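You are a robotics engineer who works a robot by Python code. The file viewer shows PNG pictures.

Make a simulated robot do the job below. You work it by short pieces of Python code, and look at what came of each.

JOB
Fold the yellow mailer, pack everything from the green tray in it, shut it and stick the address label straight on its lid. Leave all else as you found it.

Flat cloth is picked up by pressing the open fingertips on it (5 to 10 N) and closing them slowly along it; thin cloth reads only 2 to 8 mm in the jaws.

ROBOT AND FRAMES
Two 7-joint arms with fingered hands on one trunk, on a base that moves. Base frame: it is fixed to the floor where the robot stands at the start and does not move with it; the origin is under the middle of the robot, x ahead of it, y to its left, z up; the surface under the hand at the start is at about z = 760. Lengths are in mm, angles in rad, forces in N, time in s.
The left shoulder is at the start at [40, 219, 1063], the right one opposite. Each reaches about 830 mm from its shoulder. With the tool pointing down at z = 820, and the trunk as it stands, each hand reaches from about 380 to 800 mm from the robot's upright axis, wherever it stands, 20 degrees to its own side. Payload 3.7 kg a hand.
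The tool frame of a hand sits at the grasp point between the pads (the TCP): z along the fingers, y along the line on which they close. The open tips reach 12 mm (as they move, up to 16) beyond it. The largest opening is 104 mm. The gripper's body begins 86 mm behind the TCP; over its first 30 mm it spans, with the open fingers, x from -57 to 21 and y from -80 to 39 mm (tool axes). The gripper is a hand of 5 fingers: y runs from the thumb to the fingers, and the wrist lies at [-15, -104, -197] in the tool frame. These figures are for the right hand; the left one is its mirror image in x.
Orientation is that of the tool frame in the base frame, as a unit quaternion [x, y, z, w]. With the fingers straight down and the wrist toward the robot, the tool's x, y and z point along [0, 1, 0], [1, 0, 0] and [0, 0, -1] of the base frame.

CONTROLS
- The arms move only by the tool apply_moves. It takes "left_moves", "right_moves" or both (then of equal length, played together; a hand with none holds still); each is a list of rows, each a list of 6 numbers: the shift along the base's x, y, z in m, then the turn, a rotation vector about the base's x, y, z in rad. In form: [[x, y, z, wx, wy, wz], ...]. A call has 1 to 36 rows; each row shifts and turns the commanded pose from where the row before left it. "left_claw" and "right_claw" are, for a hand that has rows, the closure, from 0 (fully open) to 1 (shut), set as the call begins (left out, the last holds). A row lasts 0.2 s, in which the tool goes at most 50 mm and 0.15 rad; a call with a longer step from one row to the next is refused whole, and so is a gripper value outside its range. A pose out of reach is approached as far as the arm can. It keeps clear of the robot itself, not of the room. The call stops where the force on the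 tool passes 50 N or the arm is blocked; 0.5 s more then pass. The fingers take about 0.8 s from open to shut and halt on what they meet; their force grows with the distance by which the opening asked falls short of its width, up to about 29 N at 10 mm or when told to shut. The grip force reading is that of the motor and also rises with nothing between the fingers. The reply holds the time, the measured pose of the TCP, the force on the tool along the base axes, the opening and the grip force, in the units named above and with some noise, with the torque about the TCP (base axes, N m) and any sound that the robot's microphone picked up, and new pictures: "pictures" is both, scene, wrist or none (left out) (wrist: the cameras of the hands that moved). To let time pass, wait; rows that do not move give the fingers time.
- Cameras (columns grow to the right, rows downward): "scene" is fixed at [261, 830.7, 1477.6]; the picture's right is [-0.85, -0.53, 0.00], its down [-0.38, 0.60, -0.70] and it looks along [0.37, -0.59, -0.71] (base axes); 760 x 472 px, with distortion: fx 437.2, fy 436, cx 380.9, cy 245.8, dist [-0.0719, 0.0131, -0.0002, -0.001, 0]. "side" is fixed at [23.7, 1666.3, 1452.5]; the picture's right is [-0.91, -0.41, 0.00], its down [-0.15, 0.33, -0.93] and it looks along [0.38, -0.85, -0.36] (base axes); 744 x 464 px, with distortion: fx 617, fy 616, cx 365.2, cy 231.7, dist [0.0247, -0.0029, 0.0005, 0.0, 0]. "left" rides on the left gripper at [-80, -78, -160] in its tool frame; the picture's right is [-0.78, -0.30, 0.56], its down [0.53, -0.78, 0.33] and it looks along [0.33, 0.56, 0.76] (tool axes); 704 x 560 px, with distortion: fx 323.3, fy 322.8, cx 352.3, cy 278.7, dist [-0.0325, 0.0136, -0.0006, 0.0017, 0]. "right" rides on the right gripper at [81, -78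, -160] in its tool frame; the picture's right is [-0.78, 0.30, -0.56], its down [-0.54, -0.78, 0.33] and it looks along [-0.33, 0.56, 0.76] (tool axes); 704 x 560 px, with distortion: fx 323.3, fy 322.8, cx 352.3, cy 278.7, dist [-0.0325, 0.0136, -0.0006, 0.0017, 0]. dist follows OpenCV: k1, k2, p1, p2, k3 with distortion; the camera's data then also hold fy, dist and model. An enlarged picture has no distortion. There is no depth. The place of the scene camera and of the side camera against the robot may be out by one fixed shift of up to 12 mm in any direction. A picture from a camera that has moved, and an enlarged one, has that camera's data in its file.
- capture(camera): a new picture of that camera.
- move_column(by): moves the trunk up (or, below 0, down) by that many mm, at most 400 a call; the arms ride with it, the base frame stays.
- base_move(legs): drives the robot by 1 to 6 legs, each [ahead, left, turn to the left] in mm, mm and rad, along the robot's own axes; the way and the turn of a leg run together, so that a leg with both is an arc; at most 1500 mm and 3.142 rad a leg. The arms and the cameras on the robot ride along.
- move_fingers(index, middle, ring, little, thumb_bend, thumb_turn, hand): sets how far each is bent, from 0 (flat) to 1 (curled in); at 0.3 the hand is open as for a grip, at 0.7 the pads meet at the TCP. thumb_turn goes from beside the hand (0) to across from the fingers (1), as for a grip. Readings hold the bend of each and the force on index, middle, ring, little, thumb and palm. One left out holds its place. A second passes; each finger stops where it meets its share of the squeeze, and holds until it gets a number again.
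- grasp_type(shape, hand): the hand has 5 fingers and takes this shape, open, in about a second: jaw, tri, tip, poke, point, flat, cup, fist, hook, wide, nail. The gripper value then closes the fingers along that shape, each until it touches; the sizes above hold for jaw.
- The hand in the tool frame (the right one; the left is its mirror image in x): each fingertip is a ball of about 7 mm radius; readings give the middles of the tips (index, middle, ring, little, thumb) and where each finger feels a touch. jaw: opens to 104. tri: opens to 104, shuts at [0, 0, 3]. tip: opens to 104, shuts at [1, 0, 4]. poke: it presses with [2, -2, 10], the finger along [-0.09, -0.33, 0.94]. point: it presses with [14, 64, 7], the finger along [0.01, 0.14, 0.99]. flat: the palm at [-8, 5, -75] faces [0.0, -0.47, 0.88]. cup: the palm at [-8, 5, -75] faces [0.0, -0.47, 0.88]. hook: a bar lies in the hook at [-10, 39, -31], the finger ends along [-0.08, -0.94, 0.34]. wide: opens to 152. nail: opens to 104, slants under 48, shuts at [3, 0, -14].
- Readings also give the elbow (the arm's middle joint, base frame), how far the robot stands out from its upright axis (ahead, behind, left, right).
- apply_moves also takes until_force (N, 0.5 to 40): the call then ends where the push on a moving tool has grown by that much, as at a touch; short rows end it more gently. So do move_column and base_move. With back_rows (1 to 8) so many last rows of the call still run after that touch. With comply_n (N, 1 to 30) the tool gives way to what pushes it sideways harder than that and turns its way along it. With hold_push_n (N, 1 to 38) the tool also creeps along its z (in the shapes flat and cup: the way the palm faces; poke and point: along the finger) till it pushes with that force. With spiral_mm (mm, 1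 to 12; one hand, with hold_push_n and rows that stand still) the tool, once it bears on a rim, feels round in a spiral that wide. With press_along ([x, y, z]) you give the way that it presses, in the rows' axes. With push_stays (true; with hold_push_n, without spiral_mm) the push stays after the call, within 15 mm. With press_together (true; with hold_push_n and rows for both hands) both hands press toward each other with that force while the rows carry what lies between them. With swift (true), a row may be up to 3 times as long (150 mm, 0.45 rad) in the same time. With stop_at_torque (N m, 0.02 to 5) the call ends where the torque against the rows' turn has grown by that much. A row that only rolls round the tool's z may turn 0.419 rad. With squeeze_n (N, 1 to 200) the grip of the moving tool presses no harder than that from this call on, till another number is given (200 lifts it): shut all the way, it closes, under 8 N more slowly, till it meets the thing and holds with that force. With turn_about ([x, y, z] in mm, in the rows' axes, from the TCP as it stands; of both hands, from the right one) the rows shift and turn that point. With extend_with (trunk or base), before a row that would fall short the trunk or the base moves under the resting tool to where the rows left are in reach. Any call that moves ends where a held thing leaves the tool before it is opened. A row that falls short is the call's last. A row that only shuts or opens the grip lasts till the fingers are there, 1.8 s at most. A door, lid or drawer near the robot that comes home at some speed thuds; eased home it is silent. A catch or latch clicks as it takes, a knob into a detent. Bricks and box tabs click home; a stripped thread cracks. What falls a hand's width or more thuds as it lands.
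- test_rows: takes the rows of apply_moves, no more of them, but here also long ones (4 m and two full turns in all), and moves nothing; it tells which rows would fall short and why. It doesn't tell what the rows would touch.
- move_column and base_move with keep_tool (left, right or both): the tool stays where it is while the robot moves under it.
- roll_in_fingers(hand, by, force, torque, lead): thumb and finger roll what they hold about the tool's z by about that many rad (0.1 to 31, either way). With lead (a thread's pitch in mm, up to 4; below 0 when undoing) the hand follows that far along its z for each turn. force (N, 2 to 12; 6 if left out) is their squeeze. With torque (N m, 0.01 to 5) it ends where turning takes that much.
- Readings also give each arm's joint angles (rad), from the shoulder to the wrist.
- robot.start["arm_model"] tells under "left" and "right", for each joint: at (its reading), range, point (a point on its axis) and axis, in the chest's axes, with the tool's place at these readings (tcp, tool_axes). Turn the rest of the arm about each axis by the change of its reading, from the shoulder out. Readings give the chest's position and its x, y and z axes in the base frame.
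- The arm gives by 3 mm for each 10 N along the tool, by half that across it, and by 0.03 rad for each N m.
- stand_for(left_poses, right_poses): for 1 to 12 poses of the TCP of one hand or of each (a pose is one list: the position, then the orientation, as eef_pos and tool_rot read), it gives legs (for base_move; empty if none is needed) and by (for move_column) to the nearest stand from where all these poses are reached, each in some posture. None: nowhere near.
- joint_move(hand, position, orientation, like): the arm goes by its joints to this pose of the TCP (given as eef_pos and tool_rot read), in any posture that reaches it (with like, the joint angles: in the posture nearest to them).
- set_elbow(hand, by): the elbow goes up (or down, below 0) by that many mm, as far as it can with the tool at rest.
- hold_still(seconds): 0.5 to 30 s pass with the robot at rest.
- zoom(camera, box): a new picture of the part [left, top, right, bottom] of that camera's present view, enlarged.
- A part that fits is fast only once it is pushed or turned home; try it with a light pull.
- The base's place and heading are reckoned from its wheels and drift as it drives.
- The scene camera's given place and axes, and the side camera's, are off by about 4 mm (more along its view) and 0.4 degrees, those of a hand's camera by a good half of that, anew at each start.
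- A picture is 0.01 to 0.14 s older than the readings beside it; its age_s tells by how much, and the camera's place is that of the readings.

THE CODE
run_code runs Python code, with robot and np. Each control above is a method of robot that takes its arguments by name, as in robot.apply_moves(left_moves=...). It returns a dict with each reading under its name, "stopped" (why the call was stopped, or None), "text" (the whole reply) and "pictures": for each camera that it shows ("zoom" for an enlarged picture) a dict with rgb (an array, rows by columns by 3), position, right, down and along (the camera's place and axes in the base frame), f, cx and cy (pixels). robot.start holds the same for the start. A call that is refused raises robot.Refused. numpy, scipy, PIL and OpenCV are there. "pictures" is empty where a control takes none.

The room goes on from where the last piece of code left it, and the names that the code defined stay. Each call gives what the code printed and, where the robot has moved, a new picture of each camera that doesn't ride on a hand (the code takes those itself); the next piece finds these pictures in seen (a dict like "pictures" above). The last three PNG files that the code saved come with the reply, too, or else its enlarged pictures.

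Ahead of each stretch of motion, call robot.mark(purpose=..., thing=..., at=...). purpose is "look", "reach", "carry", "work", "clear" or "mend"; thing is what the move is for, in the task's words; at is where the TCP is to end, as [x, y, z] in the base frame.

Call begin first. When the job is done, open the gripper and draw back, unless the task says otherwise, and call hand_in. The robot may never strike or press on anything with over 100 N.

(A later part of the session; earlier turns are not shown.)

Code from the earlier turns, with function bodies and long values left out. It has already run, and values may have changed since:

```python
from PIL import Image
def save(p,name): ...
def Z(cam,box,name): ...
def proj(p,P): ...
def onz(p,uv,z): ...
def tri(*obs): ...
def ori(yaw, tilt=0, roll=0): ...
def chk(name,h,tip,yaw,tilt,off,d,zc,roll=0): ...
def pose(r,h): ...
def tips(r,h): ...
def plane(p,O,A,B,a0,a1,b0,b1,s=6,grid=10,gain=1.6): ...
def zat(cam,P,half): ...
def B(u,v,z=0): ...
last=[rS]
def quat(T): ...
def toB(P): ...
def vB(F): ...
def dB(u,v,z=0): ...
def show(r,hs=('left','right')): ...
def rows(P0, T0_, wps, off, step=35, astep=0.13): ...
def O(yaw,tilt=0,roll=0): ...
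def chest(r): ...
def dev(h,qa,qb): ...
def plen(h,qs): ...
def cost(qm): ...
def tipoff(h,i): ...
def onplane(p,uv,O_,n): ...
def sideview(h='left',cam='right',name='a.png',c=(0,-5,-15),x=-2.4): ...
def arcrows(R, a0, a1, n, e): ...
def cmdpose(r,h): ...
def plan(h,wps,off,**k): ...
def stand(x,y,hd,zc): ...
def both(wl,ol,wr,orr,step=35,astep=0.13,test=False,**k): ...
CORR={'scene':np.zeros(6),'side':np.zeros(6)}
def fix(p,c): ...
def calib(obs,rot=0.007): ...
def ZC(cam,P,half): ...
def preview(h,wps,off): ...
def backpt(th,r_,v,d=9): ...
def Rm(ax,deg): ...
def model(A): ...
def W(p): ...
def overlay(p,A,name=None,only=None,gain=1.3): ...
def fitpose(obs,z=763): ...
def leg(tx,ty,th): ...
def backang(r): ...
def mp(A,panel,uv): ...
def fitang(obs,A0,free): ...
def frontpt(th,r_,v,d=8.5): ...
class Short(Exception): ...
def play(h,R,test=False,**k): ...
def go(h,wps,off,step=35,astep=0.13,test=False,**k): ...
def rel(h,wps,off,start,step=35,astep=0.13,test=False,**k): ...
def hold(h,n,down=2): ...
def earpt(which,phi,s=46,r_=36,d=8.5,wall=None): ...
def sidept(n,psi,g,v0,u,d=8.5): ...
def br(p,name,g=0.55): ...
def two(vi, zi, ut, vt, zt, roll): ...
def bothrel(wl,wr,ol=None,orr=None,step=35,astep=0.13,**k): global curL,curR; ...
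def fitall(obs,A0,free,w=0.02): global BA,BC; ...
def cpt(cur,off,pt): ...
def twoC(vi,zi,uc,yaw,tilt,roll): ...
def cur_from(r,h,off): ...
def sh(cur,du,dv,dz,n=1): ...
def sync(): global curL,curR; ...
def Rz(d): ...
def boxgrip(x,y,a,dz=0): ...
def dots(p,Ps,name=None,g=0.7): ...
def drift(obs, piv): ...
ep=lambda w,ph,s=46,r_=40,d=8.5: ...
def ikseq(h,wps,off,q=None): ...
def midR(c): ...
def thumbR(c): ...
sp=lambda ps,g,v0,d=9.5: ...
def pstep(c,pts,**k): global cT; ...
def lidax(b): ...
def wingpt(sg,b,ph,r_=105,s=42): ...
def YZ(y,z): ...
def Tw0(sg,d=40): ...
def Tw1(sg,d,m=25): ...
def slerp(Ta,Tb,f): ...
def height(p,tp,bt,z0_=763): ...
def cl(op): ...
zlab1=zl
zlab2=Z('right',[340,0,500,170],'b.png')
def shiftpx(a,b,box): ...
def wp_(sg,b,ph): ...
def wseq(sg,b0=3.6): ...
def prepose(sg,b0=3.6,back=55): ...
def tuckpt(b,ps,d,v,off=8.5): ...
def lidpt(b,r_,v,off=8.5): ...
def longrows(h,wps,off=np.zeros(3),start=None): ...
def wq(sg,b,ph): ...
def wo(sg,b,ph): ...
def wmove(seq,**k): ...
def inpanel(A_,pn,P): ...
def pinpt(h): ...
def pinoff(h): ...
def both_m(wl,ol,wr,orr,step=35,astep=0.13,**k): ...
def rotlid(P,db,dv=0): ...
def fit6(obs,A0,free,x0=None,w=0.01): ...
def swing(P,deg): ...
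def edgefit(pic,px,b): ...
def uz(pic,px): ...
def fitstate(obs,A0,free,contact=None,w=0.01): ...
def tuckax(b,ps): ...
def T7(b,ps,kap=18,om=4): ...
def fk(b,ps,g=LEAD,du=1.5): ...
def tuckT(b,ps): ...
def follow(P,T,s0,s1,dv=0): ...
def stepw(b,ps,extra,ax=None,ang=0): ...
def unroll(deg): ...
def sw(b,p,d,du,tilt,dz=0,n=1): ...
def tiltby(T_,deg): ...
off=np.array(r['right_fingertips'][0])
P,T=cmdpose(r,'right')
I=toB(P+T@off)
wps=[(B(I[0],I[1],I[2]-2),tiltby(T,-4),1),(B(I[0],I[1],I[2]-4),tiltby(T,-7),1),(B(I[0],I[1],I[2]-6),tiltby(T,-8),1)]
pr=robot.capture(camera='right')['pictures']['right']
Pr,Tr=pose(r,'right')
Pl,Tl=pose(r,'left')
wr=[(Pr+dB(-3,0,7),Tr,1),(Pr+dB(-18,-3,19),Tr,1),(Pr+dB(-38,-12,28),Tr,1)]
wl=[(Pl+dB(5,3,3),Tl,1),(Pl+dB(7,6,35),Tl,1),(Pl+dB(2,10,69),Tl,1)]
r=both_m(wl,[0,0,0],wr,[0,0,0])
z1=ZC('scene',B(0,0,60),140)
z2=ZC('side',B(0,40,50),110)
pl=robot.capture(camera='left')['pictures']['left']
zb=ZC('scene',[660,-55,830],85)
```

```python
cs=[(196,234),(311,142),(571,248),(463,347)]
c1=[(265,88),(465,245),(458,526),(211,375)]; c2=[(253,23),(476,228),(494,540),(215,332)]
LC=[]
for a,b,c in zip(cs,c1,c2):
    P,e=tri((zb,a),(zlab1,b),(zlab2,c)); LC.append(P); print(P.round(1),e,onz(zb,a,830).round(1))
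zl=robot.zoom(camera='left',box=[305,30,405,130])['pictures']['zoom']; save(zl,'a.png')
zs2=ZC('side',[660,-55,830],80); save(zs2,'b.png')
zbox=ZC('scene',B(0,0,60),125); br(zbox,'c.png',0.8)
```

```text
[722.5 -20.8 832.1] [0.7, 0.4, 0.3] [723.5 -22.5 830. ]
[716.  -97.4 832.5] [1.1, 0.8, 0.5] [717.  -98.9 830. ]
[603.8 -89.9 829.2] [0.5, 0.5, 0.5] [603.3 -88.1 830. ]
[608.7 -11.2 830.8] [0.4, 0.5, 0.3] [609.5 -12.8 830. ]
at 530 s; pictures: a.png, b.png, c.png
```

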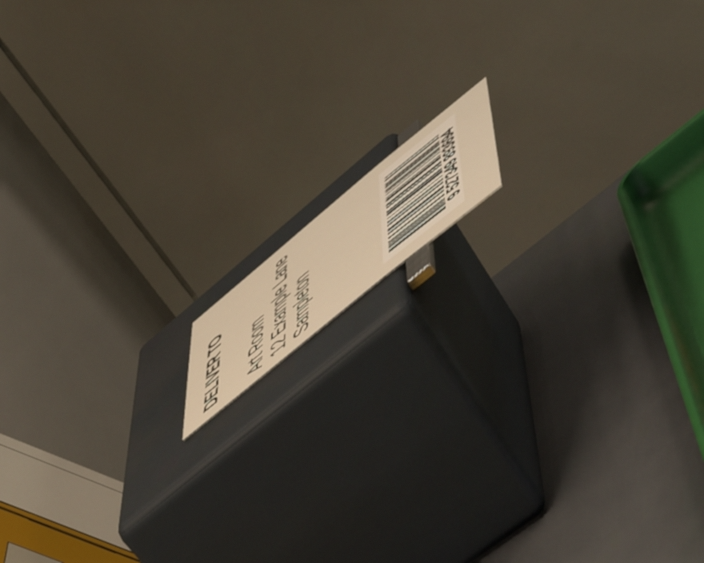

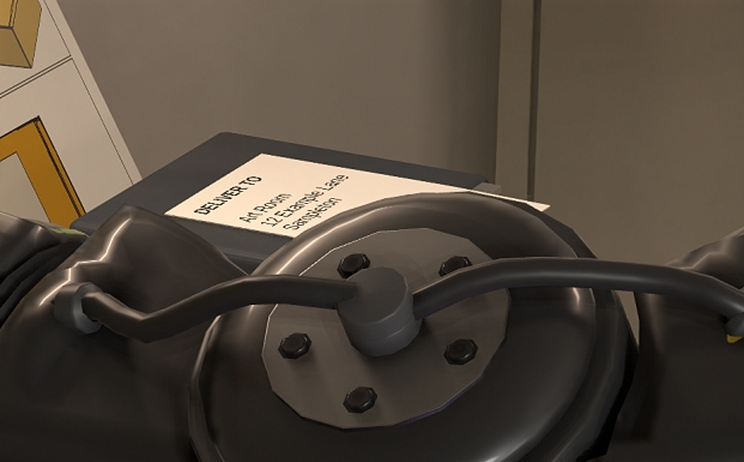

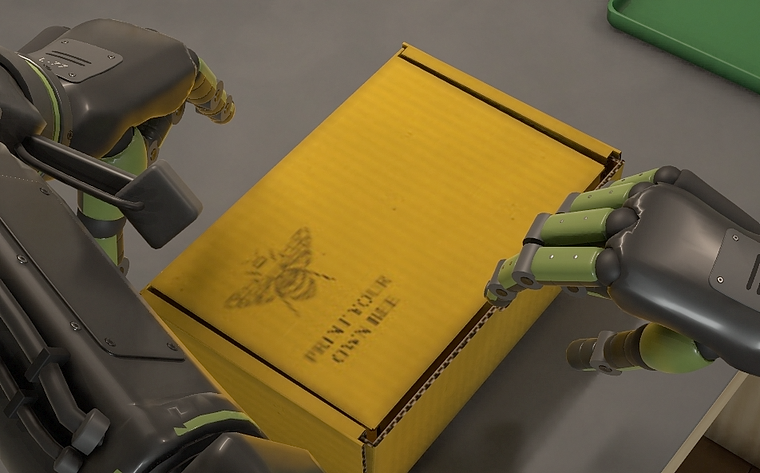

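```python
cl_=[(184,439),(192,323),(487,77),(501,185)]
for a,b,c,d in zip(cs,c1,c2,cl_):
    P,e=tri((zb,a),(zl,d)); P2,e2=tri((zb,a),(zlab1,b),(zlab2,c),(zl,d)); print(P.round(1),e,P2.round(1),e2)
LN=np.array([606.3,-50.5,830.5]); LH=-5.2
ld=np.array([np.cos(np.radians(LH)),np.sin(np.radians(LH)),0])
TL_=ori(LH,62); offp=np.array([1,0,4.])
G=LN+11*ld
P,T=pose(last[0],'right')
wps=[(np.array([492,255,852.]),slerp(T,TL_,0.3)),(np.array([520,70,845.]),slerp(T,TL_,0.8)),(np.array([555,-25,836.]),TL_),(G-38*ld+[0,0,1],TL_)]
print(robot.test_rows(right_moves=longrows('right',wps+[(G,TL_),(G+[-40,0,60],ori(LH,66)),(B(-50,0,130),O(0,66)),(B(-47,0,85),O(0,62))],offp))['text'])
print(cl(36))
```

```text
[720.8 -19.2 832.1] [1.0, 1.0] [721.3 -20.4 832.2] [0.9, 0.8, 0.7, 1.5]
[715.  -95.9 831.8] [0.7, 0.7] [715.4 -97.  832.3] [0.9, 1.1, 0.9, 1.4]
[601.  -84.1 832. ] [1.2, 1.2] [601.5 -87.6 830.8] [1.5, 0.7, 0.4, 1.4]
[607.6  -9.8 831.7] [0.9, 0.9] [607.7 -10.7 831.2] [1.0, 0.3, 0.2, 0.9]
every row is in reach
right fingertips at the last pose, as now bent (base frame): [[546.0, 377.0, 859.0], [492.0, 366.0, 866.0], [483.0, 351.0, 867.0], [475.0, 341.0, 870.0], [515.0, 369.0, 801.0]]
0.6538461538461539
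at 532 s; pictures: scene, side
```

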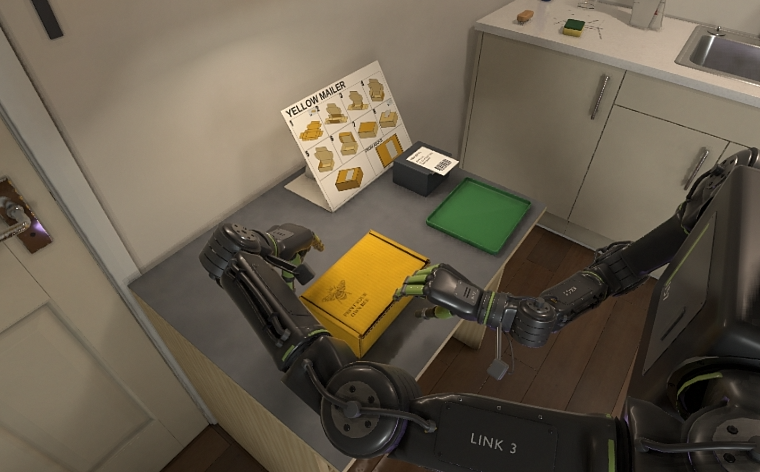

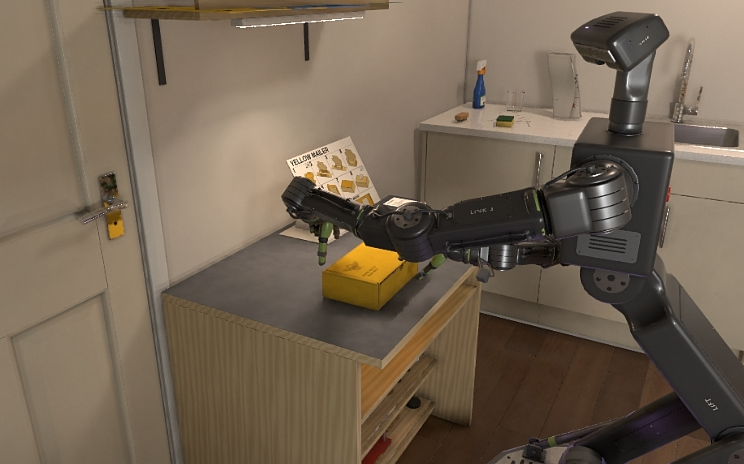

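```python
LN=np.array([605.3,-49.5,831.]); G=LN+11*ld
wps[-1]=(G-38*ld+[0,0,0.5],TL_)
robot.mark(purpose='reach',thing='address label',at=[float(x) for x in G])
r=go('right',wps,offp,step=42,right_claw=0.64,squeeze_n=7)
print(r['right_eef_pos'],tips(r,'right').round(1),r['right_fingertips'])
pr=robot.capture(camera='right')['pictures']['right']; br(pr,'a.png',0.8)
q=proj(pr,G); zr=Z('right',[int(q[0]-110),int(q[1]-110),int(q[0]+110),int(q[1]+110)],'b.png')
zb2=ZC('scene',[630,-50,830],100); save(zb2,'c.png')
```

```text
t 535.7 stopped: None
  right tcpB [  18.8 -423.1   72.7] F(uvz) [-0.8 -0.1 -0.4] ff [0.0, 0.0, 0.1, 0.1, 0.0, 0.0] q [ 0.13  1.1  -0.69  1.6  -1.46 -0.76  2.55] elb [ 100. -116.  978.]
     tipsB [[34.4, -422.6, 94.4], [-25.1, -431.3, 90.7], [-33.0, -446.8, 92.3], [-40.4, -458.1, 94.3], [8.5, -422.6, 47.0]]
  # right joints allow a turn about the tool's z of: [5.411, -1.396]
[575.3, -51.3, 832.7] [[590.9 -51.9 854.4]
 [530.9 -56.4 850.7]
 [521.9 -71.2 852.3]
 [513.7 -81.9 854.3]
 [565.1 -50.  807. ]] [[0.8, 26.5, 3.7], [-9.0, -4.4, -47.1], [-24.6, -6.5, -54.6], [-36.0, -8.1, -61.9], [0.3, -27.5, 2.9]]
at 537 s; pictures: scene, side, a.png, b.png, c.png
```

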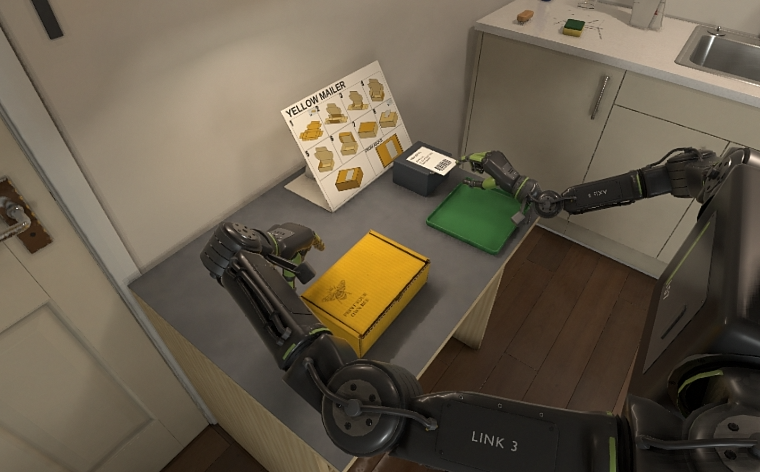

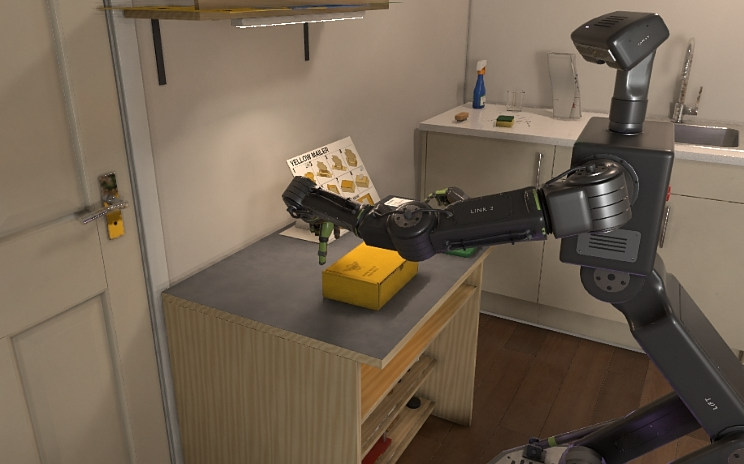

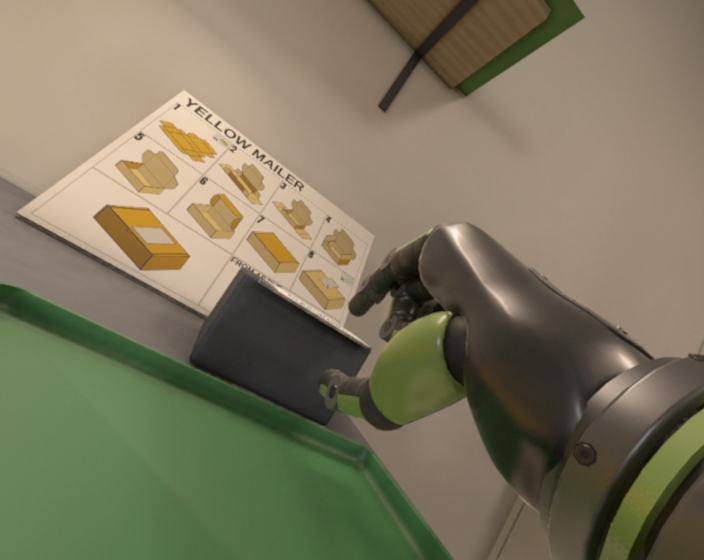

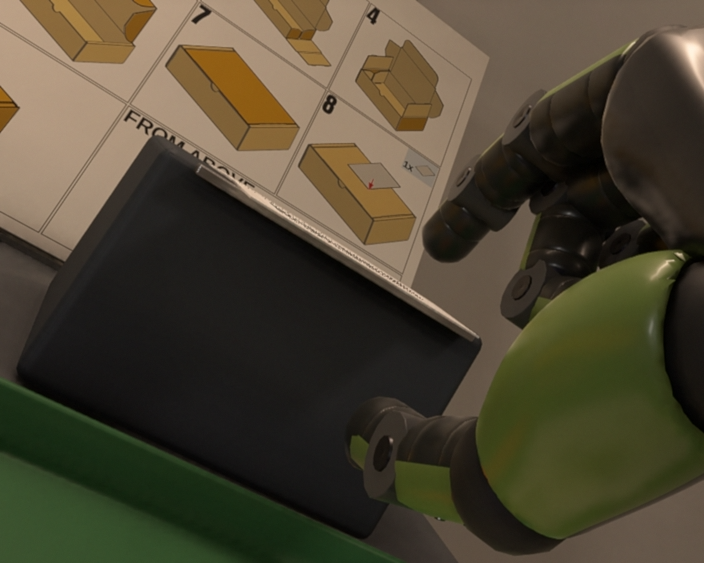

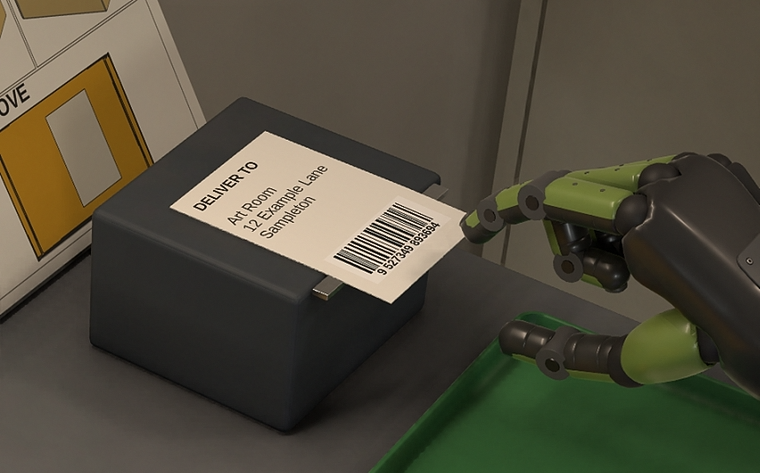

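```python
tp=tips(last[0],'right')
pts=[tp[0],tp[4],np.array([607.7,-10.7,831.]),np.array([602,-87.6,831.]),np.array([721.3,-20.4,831]),np.array([715.4,-97,831])]
im=dots(zr,pts); Image.fromarray(im).resize((1408,1126),Image.LANCZOS).save('a.png')
im=dots(zb2,pts); Image.fromarray(im).resize((1520,946),Image.LANCZOS).save('b.png')
print(proj(zr,np.array(pts)).round(0)); print(proj(zb2,np.array(pts)).round(0)); print(zr['position'])
```

```text
[[435. 219.]
 [367. 417.]
 [238. 205.]
 [469. 344.]
 [197. 171.]
 [359. 269.]]
[[480. 222.]
 [519. 336.]
 [395. 305.]
 [486. 220.]
 [171. 210.]
 [267. 132.]]
[402.9  43.9 836.9]
at 537 s; pictures: a.png, b.png
```

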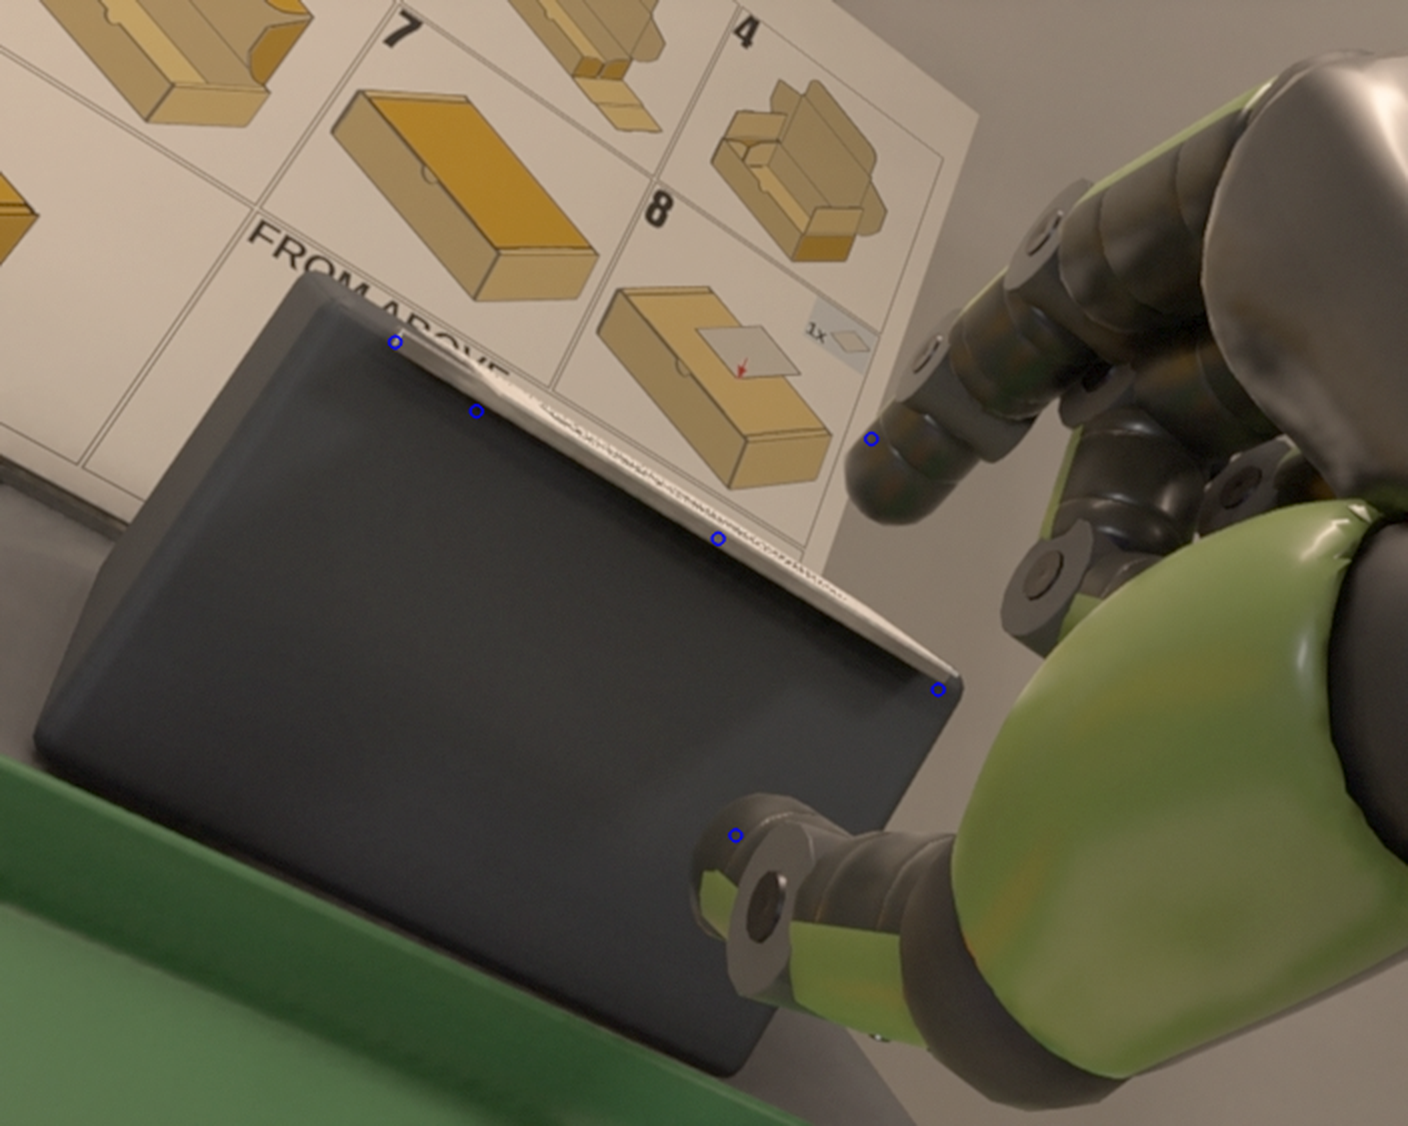

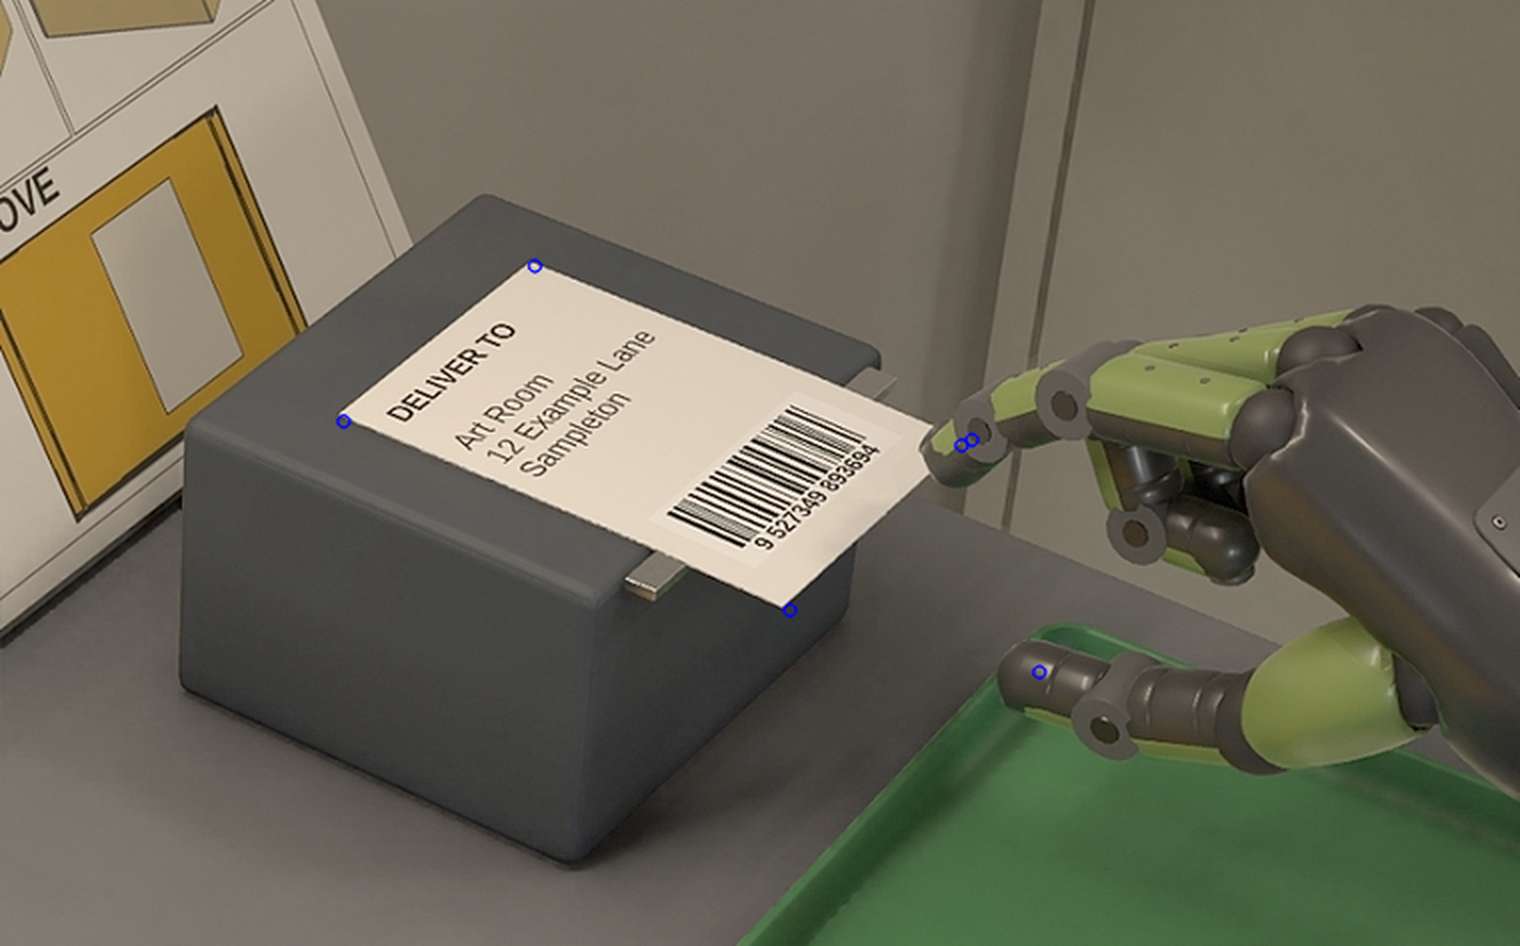

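```python
Pi,e=tri((zr,(446,237)),(zb2,(476,229))); print('index',Pi.round(1),e,(Pi-tp[0]).round(1))
Pt,e=tri((zr,(379,427)),(zb2,(516,338))); print('thumb',Pt.round(1),e,(Pt-tp[4]).round(1))
Pn,e=tri((zr,(478,340)),(zb2,(484,219))); print('near right',Pn.round(1),e)
Pn,e=tri((zr,(243,196)),(zb2,(392,303))); print('near left',Pn.round(1),e)
Pn,e=tri((zr,(197,168)),(zb2,(170,207))); print('far left',Pn.round(1),e)
print(toB(onz(zb2,(327,298),828)),onz(zb2,(327,296),830))
```

```text
index [592.3 -56.  850.4] [2.5, 2.5] [ 1.3 -4.1 -4. ]
thumb [566.7 -53.5 804.8] [1.7, 1.7] [ 1.5 -3.4 -2.2]
near right [601.9 -88.2 832.4] [1.6, 1.6]
near left [608.3 -10.1 833. ] [0.9, 0.9]
far left [722.1 -20.3 832.1] [0.4, 0.4]
[  75.31871638 -371.11827776   68.        ] [635.00825905  -2.33318129 830.        ]
at 537 s; pictures: none, as the robot has not moved
```

```python
G=np.array([615.5,-48.8,835.])
r=go('right',[(G-20*ld,TL_,1),(G-6*ld,TL_,1),(G,TL_,1)],offp)
robot.mark(purpose='work',thing='address label: pinch its free end',at=[float(x) for x in G])
r=robot.apply_moves(right_moves=[[0]*6]*3,right_claw=1.0,squeeze_n=7); show(r,('right',)); print(r['right_grip_width'],r['right_gripper_force'],r['right_fingertips'],r.get('right_touch'))
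zr=Z('right',[220,220,440,440],'a.png'); br(zr,'a.png',0.7)
zb2=ZC('scene',[630,-50,830],100); save(zb2,'b.png')
```

```text
t 540.4 stopped: None
  right tcpB [  54.1 -419.7   77.6] F(uvz) [ 0.1  0.5 -0.7] ff [0.1, 0.1, 0.0, 0.0, 0.0, 0.1] q [ 0.26  1.03 -0.72  1.51 -1.45 -0.67  2.53] elb [ 128. -105.  962.]
     tipsB [[69.9, -419.1, 99.2], [10.3, -427.8, 96.0], [2.5, -443.2, 97.7], [-5.0, -454.5, 99.8], [43.7, -419.3, 52.0]]
  # right joints allow a turn about the tool's z of: [5.411, -1.222]
t 543.0 stopped: None
  right tcpB [  53.9 -418.9   77.8] F(uvz) [ 1.3 -1.7  2.2] ff [6.7, 0.0, 0.1, 0.0, 4.5, 0.1] q [ 0.26  1.03 -0.72  1.51 -1.45 -0.68  2.53] elb [ 126. -106.  964.]
     tipsB [[60.8, -417.2, 82.4], [4.7, -426.9, 98.8], [-3.0, -442.4, 99.4], [-7.2, -454.0, 102.7], [52.7, -419.3, 72.1]]
  # right joints allow a turn about the tool's z of: [5.411, -1.222]
1.6 7.2 [[1.8, 7.3, 3.9], [-9.0, -4.6, -53.1], [-24.7, -7.7, -59.9], [-36.4, -6.7, -64.9], [-0.4, -5.6, 1.7]] [[2.9, 4.3, 6.8], None, None, None, [-0.6, -0.5, -2.4]]
at 544 s; pictures: scene, side, a.png, b.png
```

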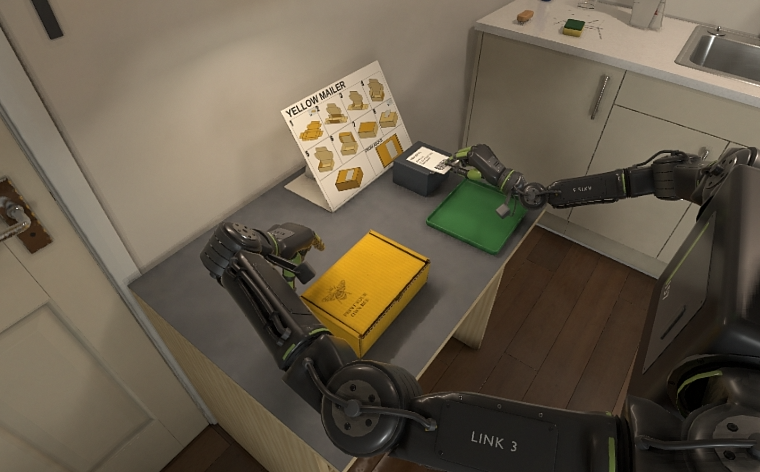

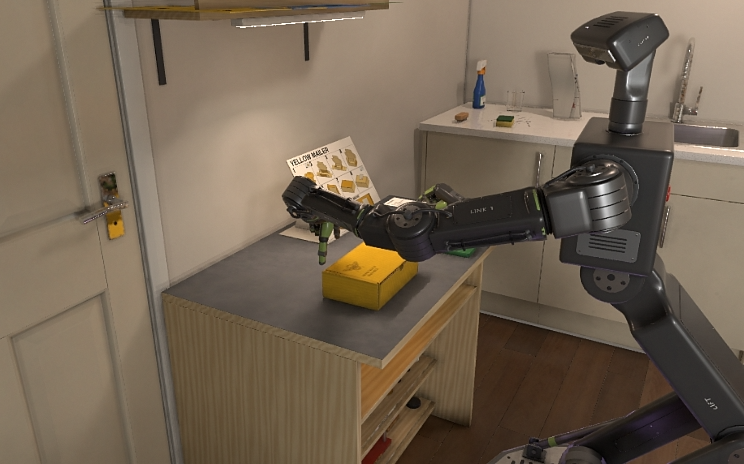

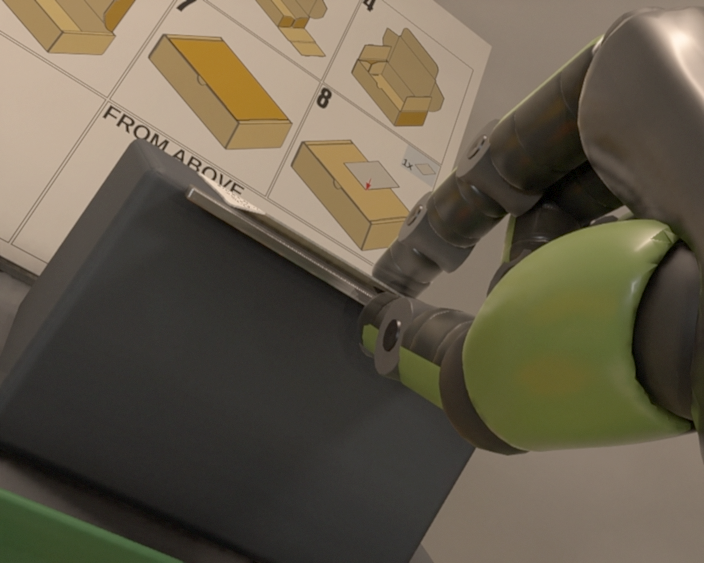

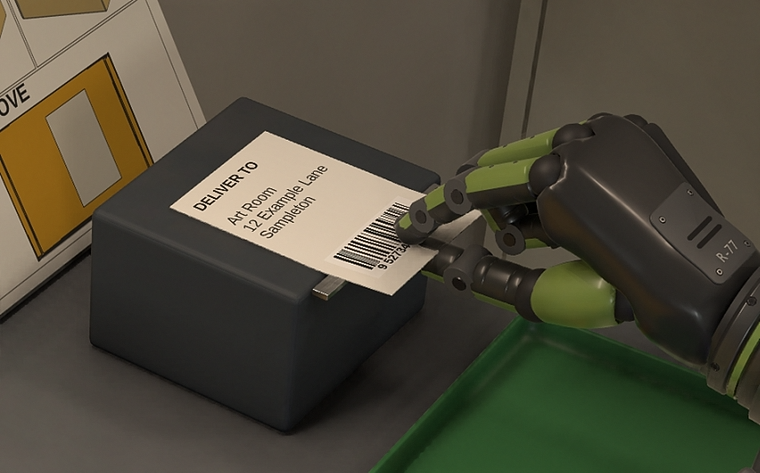

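```python
P,T=cmdpose(last[0],'right'); G0=P+T@offp
robot.mark(purpose='work',thing='address label: peel it off the printer',at=[float(x) for x in G0-22*ld+[0,0,30]])
r=go('right',[(G0-3*ld+[0,0,6],TL_,1),(G0-10*ld+[0,0,16],TL_,1),(G0-22*ld+[0,0,30],TL_,1)],offp,until_force=5)
print(r['right_grip_width'],r['right_gripper_force'],r['right_fingertips'],r.get('right_touch'))
zr=Z('right',[220,220,440,440],'a.png'); br(zr,'a.png',0.7)
zb2=ZC('scene',[630,-50,840],100); save(zb2,'b.png')
```

```text
t 545.7 stopped: stopped in row 2 (right hand): the force on the tool changed by as much as was asked; the commanded pose now lies on the row's line, as far along as the tool got
  right tcpB [  52.  -418.3   79.8] F(uvz) [-2.2  0.4  2. ] ff [6.9, 0.0, 0.0, 0.1, 5.4, 0.0] q [ 0.25  1.04 -0.72  1.52 -1.44 -0.68  2.52] elb [ 125. -108.  964.]
     tipsB [[58.7, -417.3, 84.7], [-2.0, -425.9, 105.9], [-8.2, -442.1, 108.1], [-12.9, -454.6, 109.4], [51.9, -419.0, 73.9]]
  # right joints allow a turn about the tool's z of: [5.411, -1.222]
  # stopped in row 2 (right hand): the force on the tool changed by as much as was asked; the commanded pose now lies on the row's line, as far along as the tool got
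0.1 7.4 [[1.2, 7.5, 3.5], [-8.7, -2.5, -59.8], [-25.0, -3.4, -66.0], [-37.6, -4.4, -70.5], [-0.7, -5.2, 2.7]] [[1.4, 2.5, 5.0], None, None, None, [-0.4, 0.1, -1.2]]
at 547 s; pictures: scene, side, a.png, b.png
```

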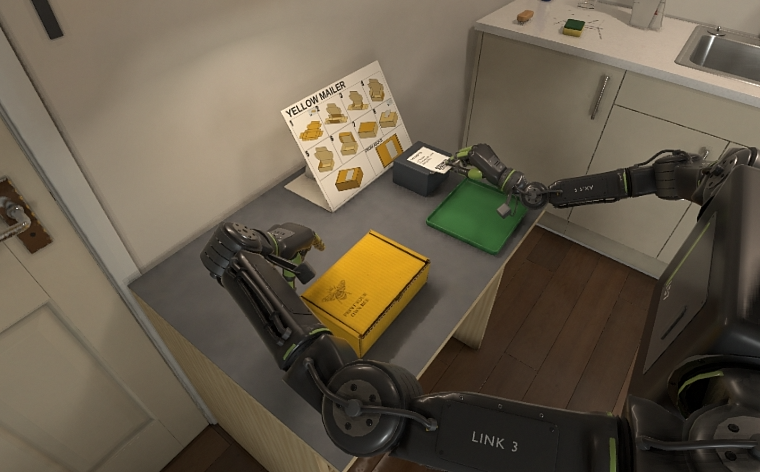

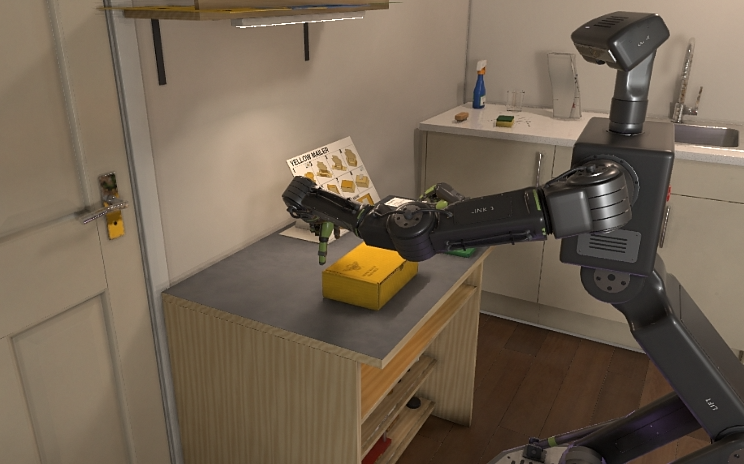

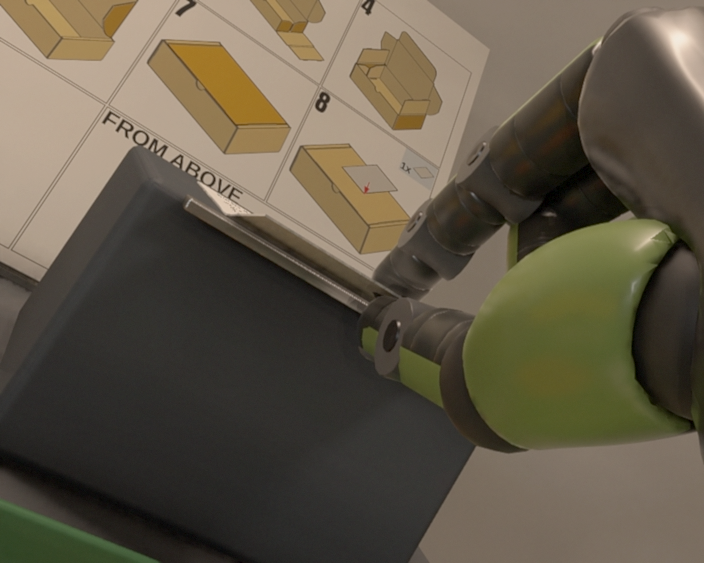

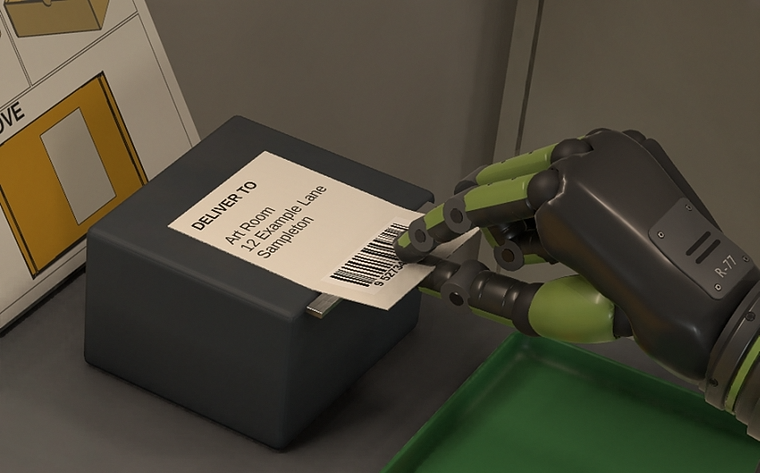

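```python
z1=ZC('scene',[650,-35,835],62); br(z1,'a.png',0.8)
z2=robot.zoom(camera='left',box=[325,35,395,105])['pictures']['zoom']; br(z2,'b.png',0.8)
z3=Z('right',[255,255,365,345],'c.png'); br(z3,'c.png',0.65)
```

```text
at 550 s; pictures: a.png, b.png, c.png
```

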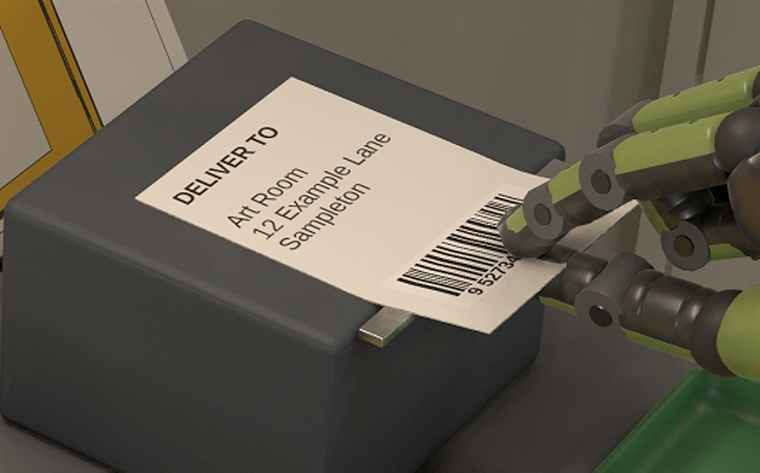

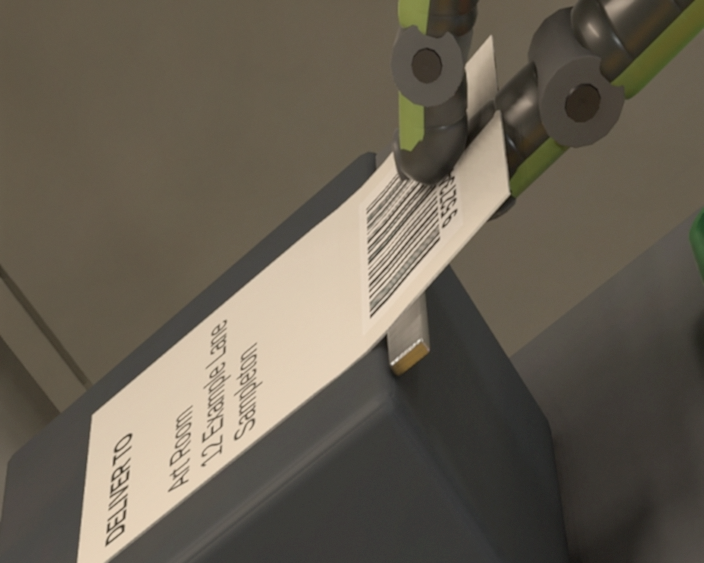

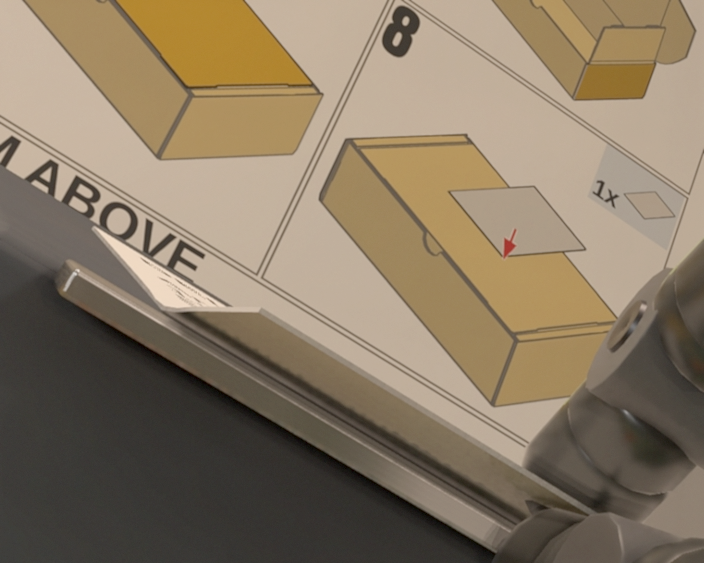

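```python
for n,o in dict(farL=((z1,(135,199)),(z3,(93,228))),bendL=((z1,(372,301)),(z3,(168,311))),nearL=((z1,(490,333)),(z3,(260,310)),(z2,(510,195))),farR=((z1,(292,77)),(z2,(92,415))),nearR=((z1,(640,200)),(z2,(492,36))),barL=((z1,(360,331)),(z3,(72,262)),(z2,(391,364)))).items():
    P,e=tri(*o); print(n,P.round(1),e)
print(last[0]['text'])
```

```text
farL [720.1 -21.4 833.4] [1.4, 1.4]
bendL [643.8 -13.9 833.3] [1.1, 1.1]
nearL [607.1  -9.4 839.1] [1.1, 1.5, 1.1]
farR [712.  -95.  832.9] [0.4, 0.4]
nearR [599.4 -82.1 839.9] [0.8, 0.8]
barL [640.2  -1.5 832.3] [1.3, 1.7, 0.9]
time: 545.7
left_eef_pos: [664.8, 448.9, 878.6]
left_tool_rot: [0.993, 0.075, 0.008, 0.085]
left_ft_force: [0.6, -0.4, 0.5]
left_torque: [0.02, -0.02, -0.03]
left_grip_width: 95.6
left_gripper_force: 0.0
left_shape: tip
left_bend: [0.31, 0.93, 0.95, 0.96, 0.35, 0.97]
left_finger forces: [0.1, 0.0, 0.0, 0.1, 0.1, 0.0]
left_fingertips: [[0.2, 56.9, 3.2], [8.3, -4.4, -47.1], [25.1, -7.4, -56.7], [36.5, -7.9, -61.1], [0.3, -58.9, 1.1]]
left_joint angles: [1.269, 0.267, -0.974, 0.688, 1.735, -1.286, -1.183]
left_elbow: [373.5, 663.1, 1046.7]
right_eef_pos: [608.8, -49.0, 839.8]
right_tool_rot: [0.634, 0.578, 0.345, 0.379]
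right_ft_force: [-2.2, 0.6, 2.0]
right_torque: [0.0, -0.03, 0.02]
right_grip_width: 0.1
right_gripper_force: 7.4
right_shape: tip
right_bend: [0.69, 1.0, 1.0, 1.0, 0.7, 1.0]
right_finger forces: [6.9, 0.0, 0.0, 0.1, 5.4, 0.0]
right_fingertips: [[1.2, 7.5, 3.5], [-8.7, -2.5, -59.8], [-25.0, -3.4, -66.0], [-37.6, -4.4, -70.5], [-0.7, -5.2, 2.7]]
right_touch: [[1.4, 2.5, 5.0], -, -, -, [-0.4, 0.1, -1.2]]
right_joint angles: [0.253, 1.04, -0.717, 1.525, -1.435, -0.675, 2.517]
right_elbow: [124.6, -108.2, 963.7]
right joints allow a turn about the tool's z of: [5.411, -1.222]
trunk travel left (down, up): [-364.0, 108.0]
robot x, y, heading: [30.4, 378.2, -0.014]
stands out: [696.0, 366.0, 360.0, 559.0]
chest position: [33.9, 378.2, 1125.8]
chest axes: [[1.0, -0.0097, -0.0018], [0.0097, 1.0, 0.0011], [0.0018, -0.0012, 1.0]]
stopped in row 2 (right hand): the force on the tool changed by as much as was asked; the commanded pose now lies on the row's line, as far along as the tool got
at 550 s; pictures: none, as the robot has not moved
```

```python
P,T=cmdpose(last[0],'right'); G1=P+T@offp; print(G1)
H=np.array([641.5,-51.8,833.]); rad=np.linalg.norm((G1-H)); a0=np.degrees(np.arcsin((G1-H)[2]/rad)); print(rad,a0)
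def arc(a,dr=0):
    a=np.radians(a); p=H-(rad+dr)*np.cos(a)*ld+[0,0,(rad+dr)*np.sin(a)]; 
    n=np.array([-ld[1],ld[0],0]); return p+n*((G1-p)@n)
robot.mark(purpose='work',thing='address label: peel it off the printer',at=[float(x) for x in arc(50,5)])
r=go('right',[(arc(22,1),ori(LH,61),1),(arc(36,2.5),ori(LH,59),1),(arc(46,4),ori(LH,57),1),(arc(50,5),ori(LH,57),1)],offp,squeeze_n=9)
print(r['right_grip_width'],r['right_gripper_force'],r['right_fingertips'],r.get('right_touch'))
z1=ZC('scene',[650,-35,840],75); br(z1,'a.png',0.8)
z3=Z('right',[230,240,400,380],'c.png'); br(z3,'c.png',0.65)
```

```text
[613.3512065  -48.50178968 837.22278176]
28.654225734169255 8.474562042600173
t 551.4 stopped: None
  right tcpB [  59.  -418.6  101.8] F(uvz) [ 0.6  3.2 -0.2] ff [7.5, 0.0, 0.0, 0.0, 8.1, 0.0] q [ 0.28  1.1  -0.69  1.61 -1.2  -0.57  2.33] elb [ 123. -116.  980.]
     tipsB [[64.6, -417.8, 104.0], [7.7, -427.1, 130.2], [1.1, -442.7, 134.6], [-3.4, -455.2, 136.1], [58.2, -418.3, 96.4]]
  # right joints allow a turn about the tool's z of: [5.236, -0.873]
0.1 9.1 [[0.9, 4.9, 3.5], [-9.3, -3.7, -58.4], [-25.0, -3.4, -66.0], [-37.6, -4.4, -70.5], [0.3, -4.9, 2.3]] [[0.7, 0.7, 3.1], None, None, None, [0.4, 0.5, 3.2]]
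at 552 s; pictures: scene, side, a.png, c.png
```

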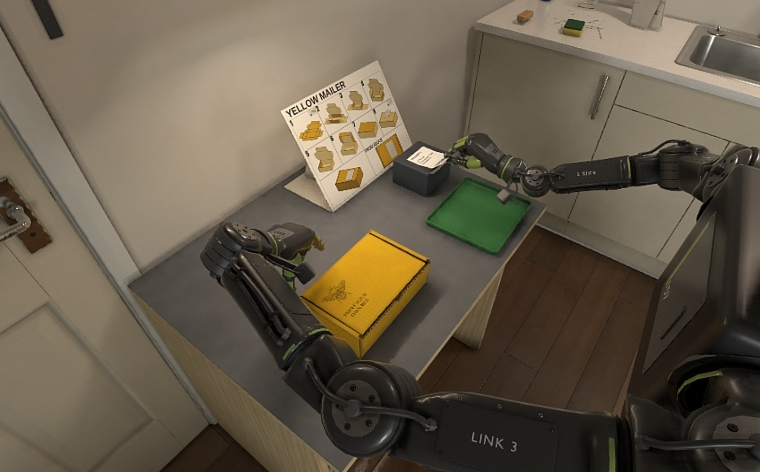

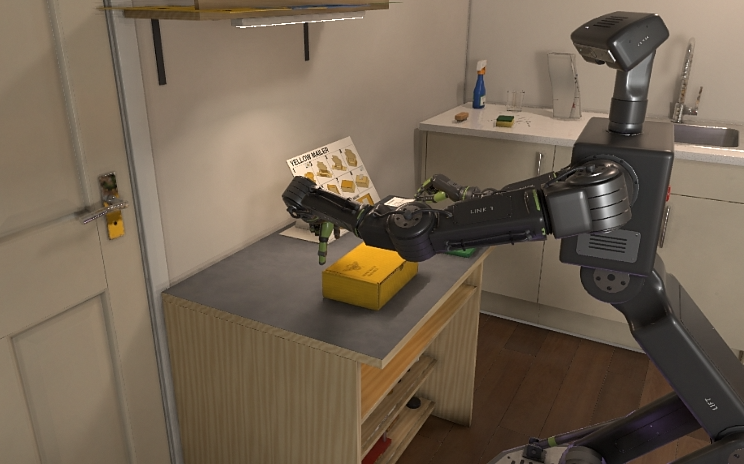

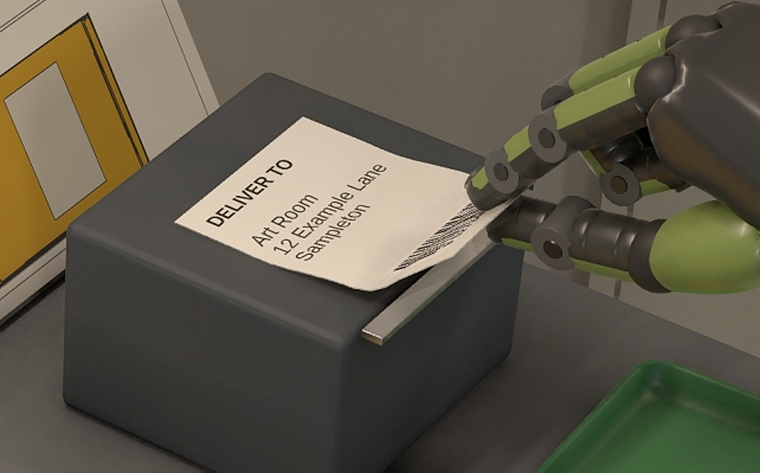

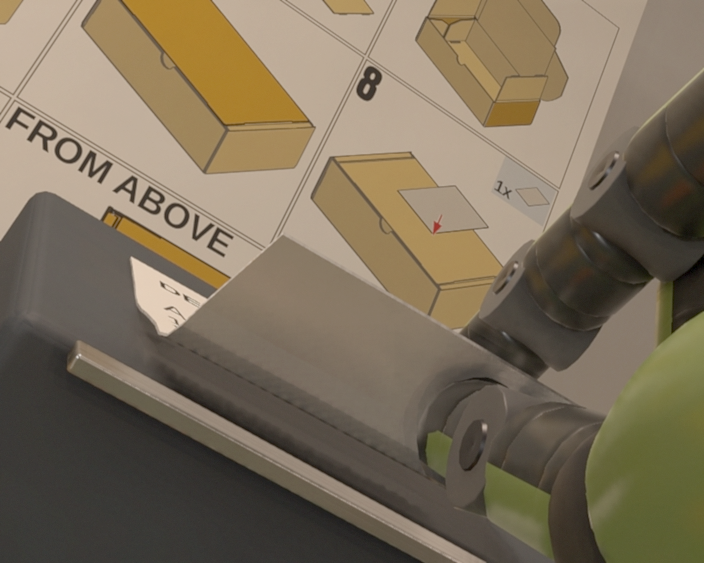

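```python
P,T=cmdpose(last[0],'right'); G2=P+T@offp; print(G2)
nl=np.array([-ld[1],ld[0],0]); Tq=ori(LH,57)
robot.mark(purpose='work',thing='address label: peel it off the printer',at=[float(x) for x in G2+12*ld+[0,0,48]])
r=go('right',[(G2+1.5*nl+3*ld+[0,0,11],Tq,1),(G2+2*nl+8*ld+[0,0,24],Tq,1),(G2+2*nl+12*ld+[0,0,36],Tq,1),(G2+2*nl+12*ld+[0,0,48],Tq,1)],offp,until_force=7)
print(r['right_grip_width'],r['right_gripper_force'],r['right_fingertips'],r.get('right_touch'))
z1=ZC('scene',[660,-45,860],90); br(z1,'a.png',0.8)
z3=Z('right',[200,220,420,440],'c.png'); br(z3,'c.png',0.65)
```

```text
[618.89286992 -49.73661502 859.7388467 ]
t 556.0 stopped: None
  right tcpB [  72.1 -415.2  150. ] F(uvz) [ 0.  -0.5 -0.3] ff [7.4, 0.1, 0.0, 0.0, 7.3, 0.0] q [ 0.36  1.15 -0.67  1.68 -0.97 -0.54  2.14] elb [ 130. -126. 1001.]
     tipsB [[78.5, -414.4, 152.5], [20.8, -423.6, 178.4], [14.3, -439.2, 182.8], [9.8, -451.7, 184.3], [71.4, -414.8, 144.6]]
  # right joints allow a turn about the tool's z of: [5.236, -0.349]
0.1 9.0 [[0.9, 5.6, 4.0], [-9.3, -3.7, -58.4], [-25.0, -3.4, -66.0], [-37.6, -4.4, -70.5], [0.3, -4.9, 2.3]] [[1.2, 0.8, 3.2], None, None, None, [0.5, 0.9, 3.0]]
at 557 s; pictures: scene, side, a.png, c.png
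```

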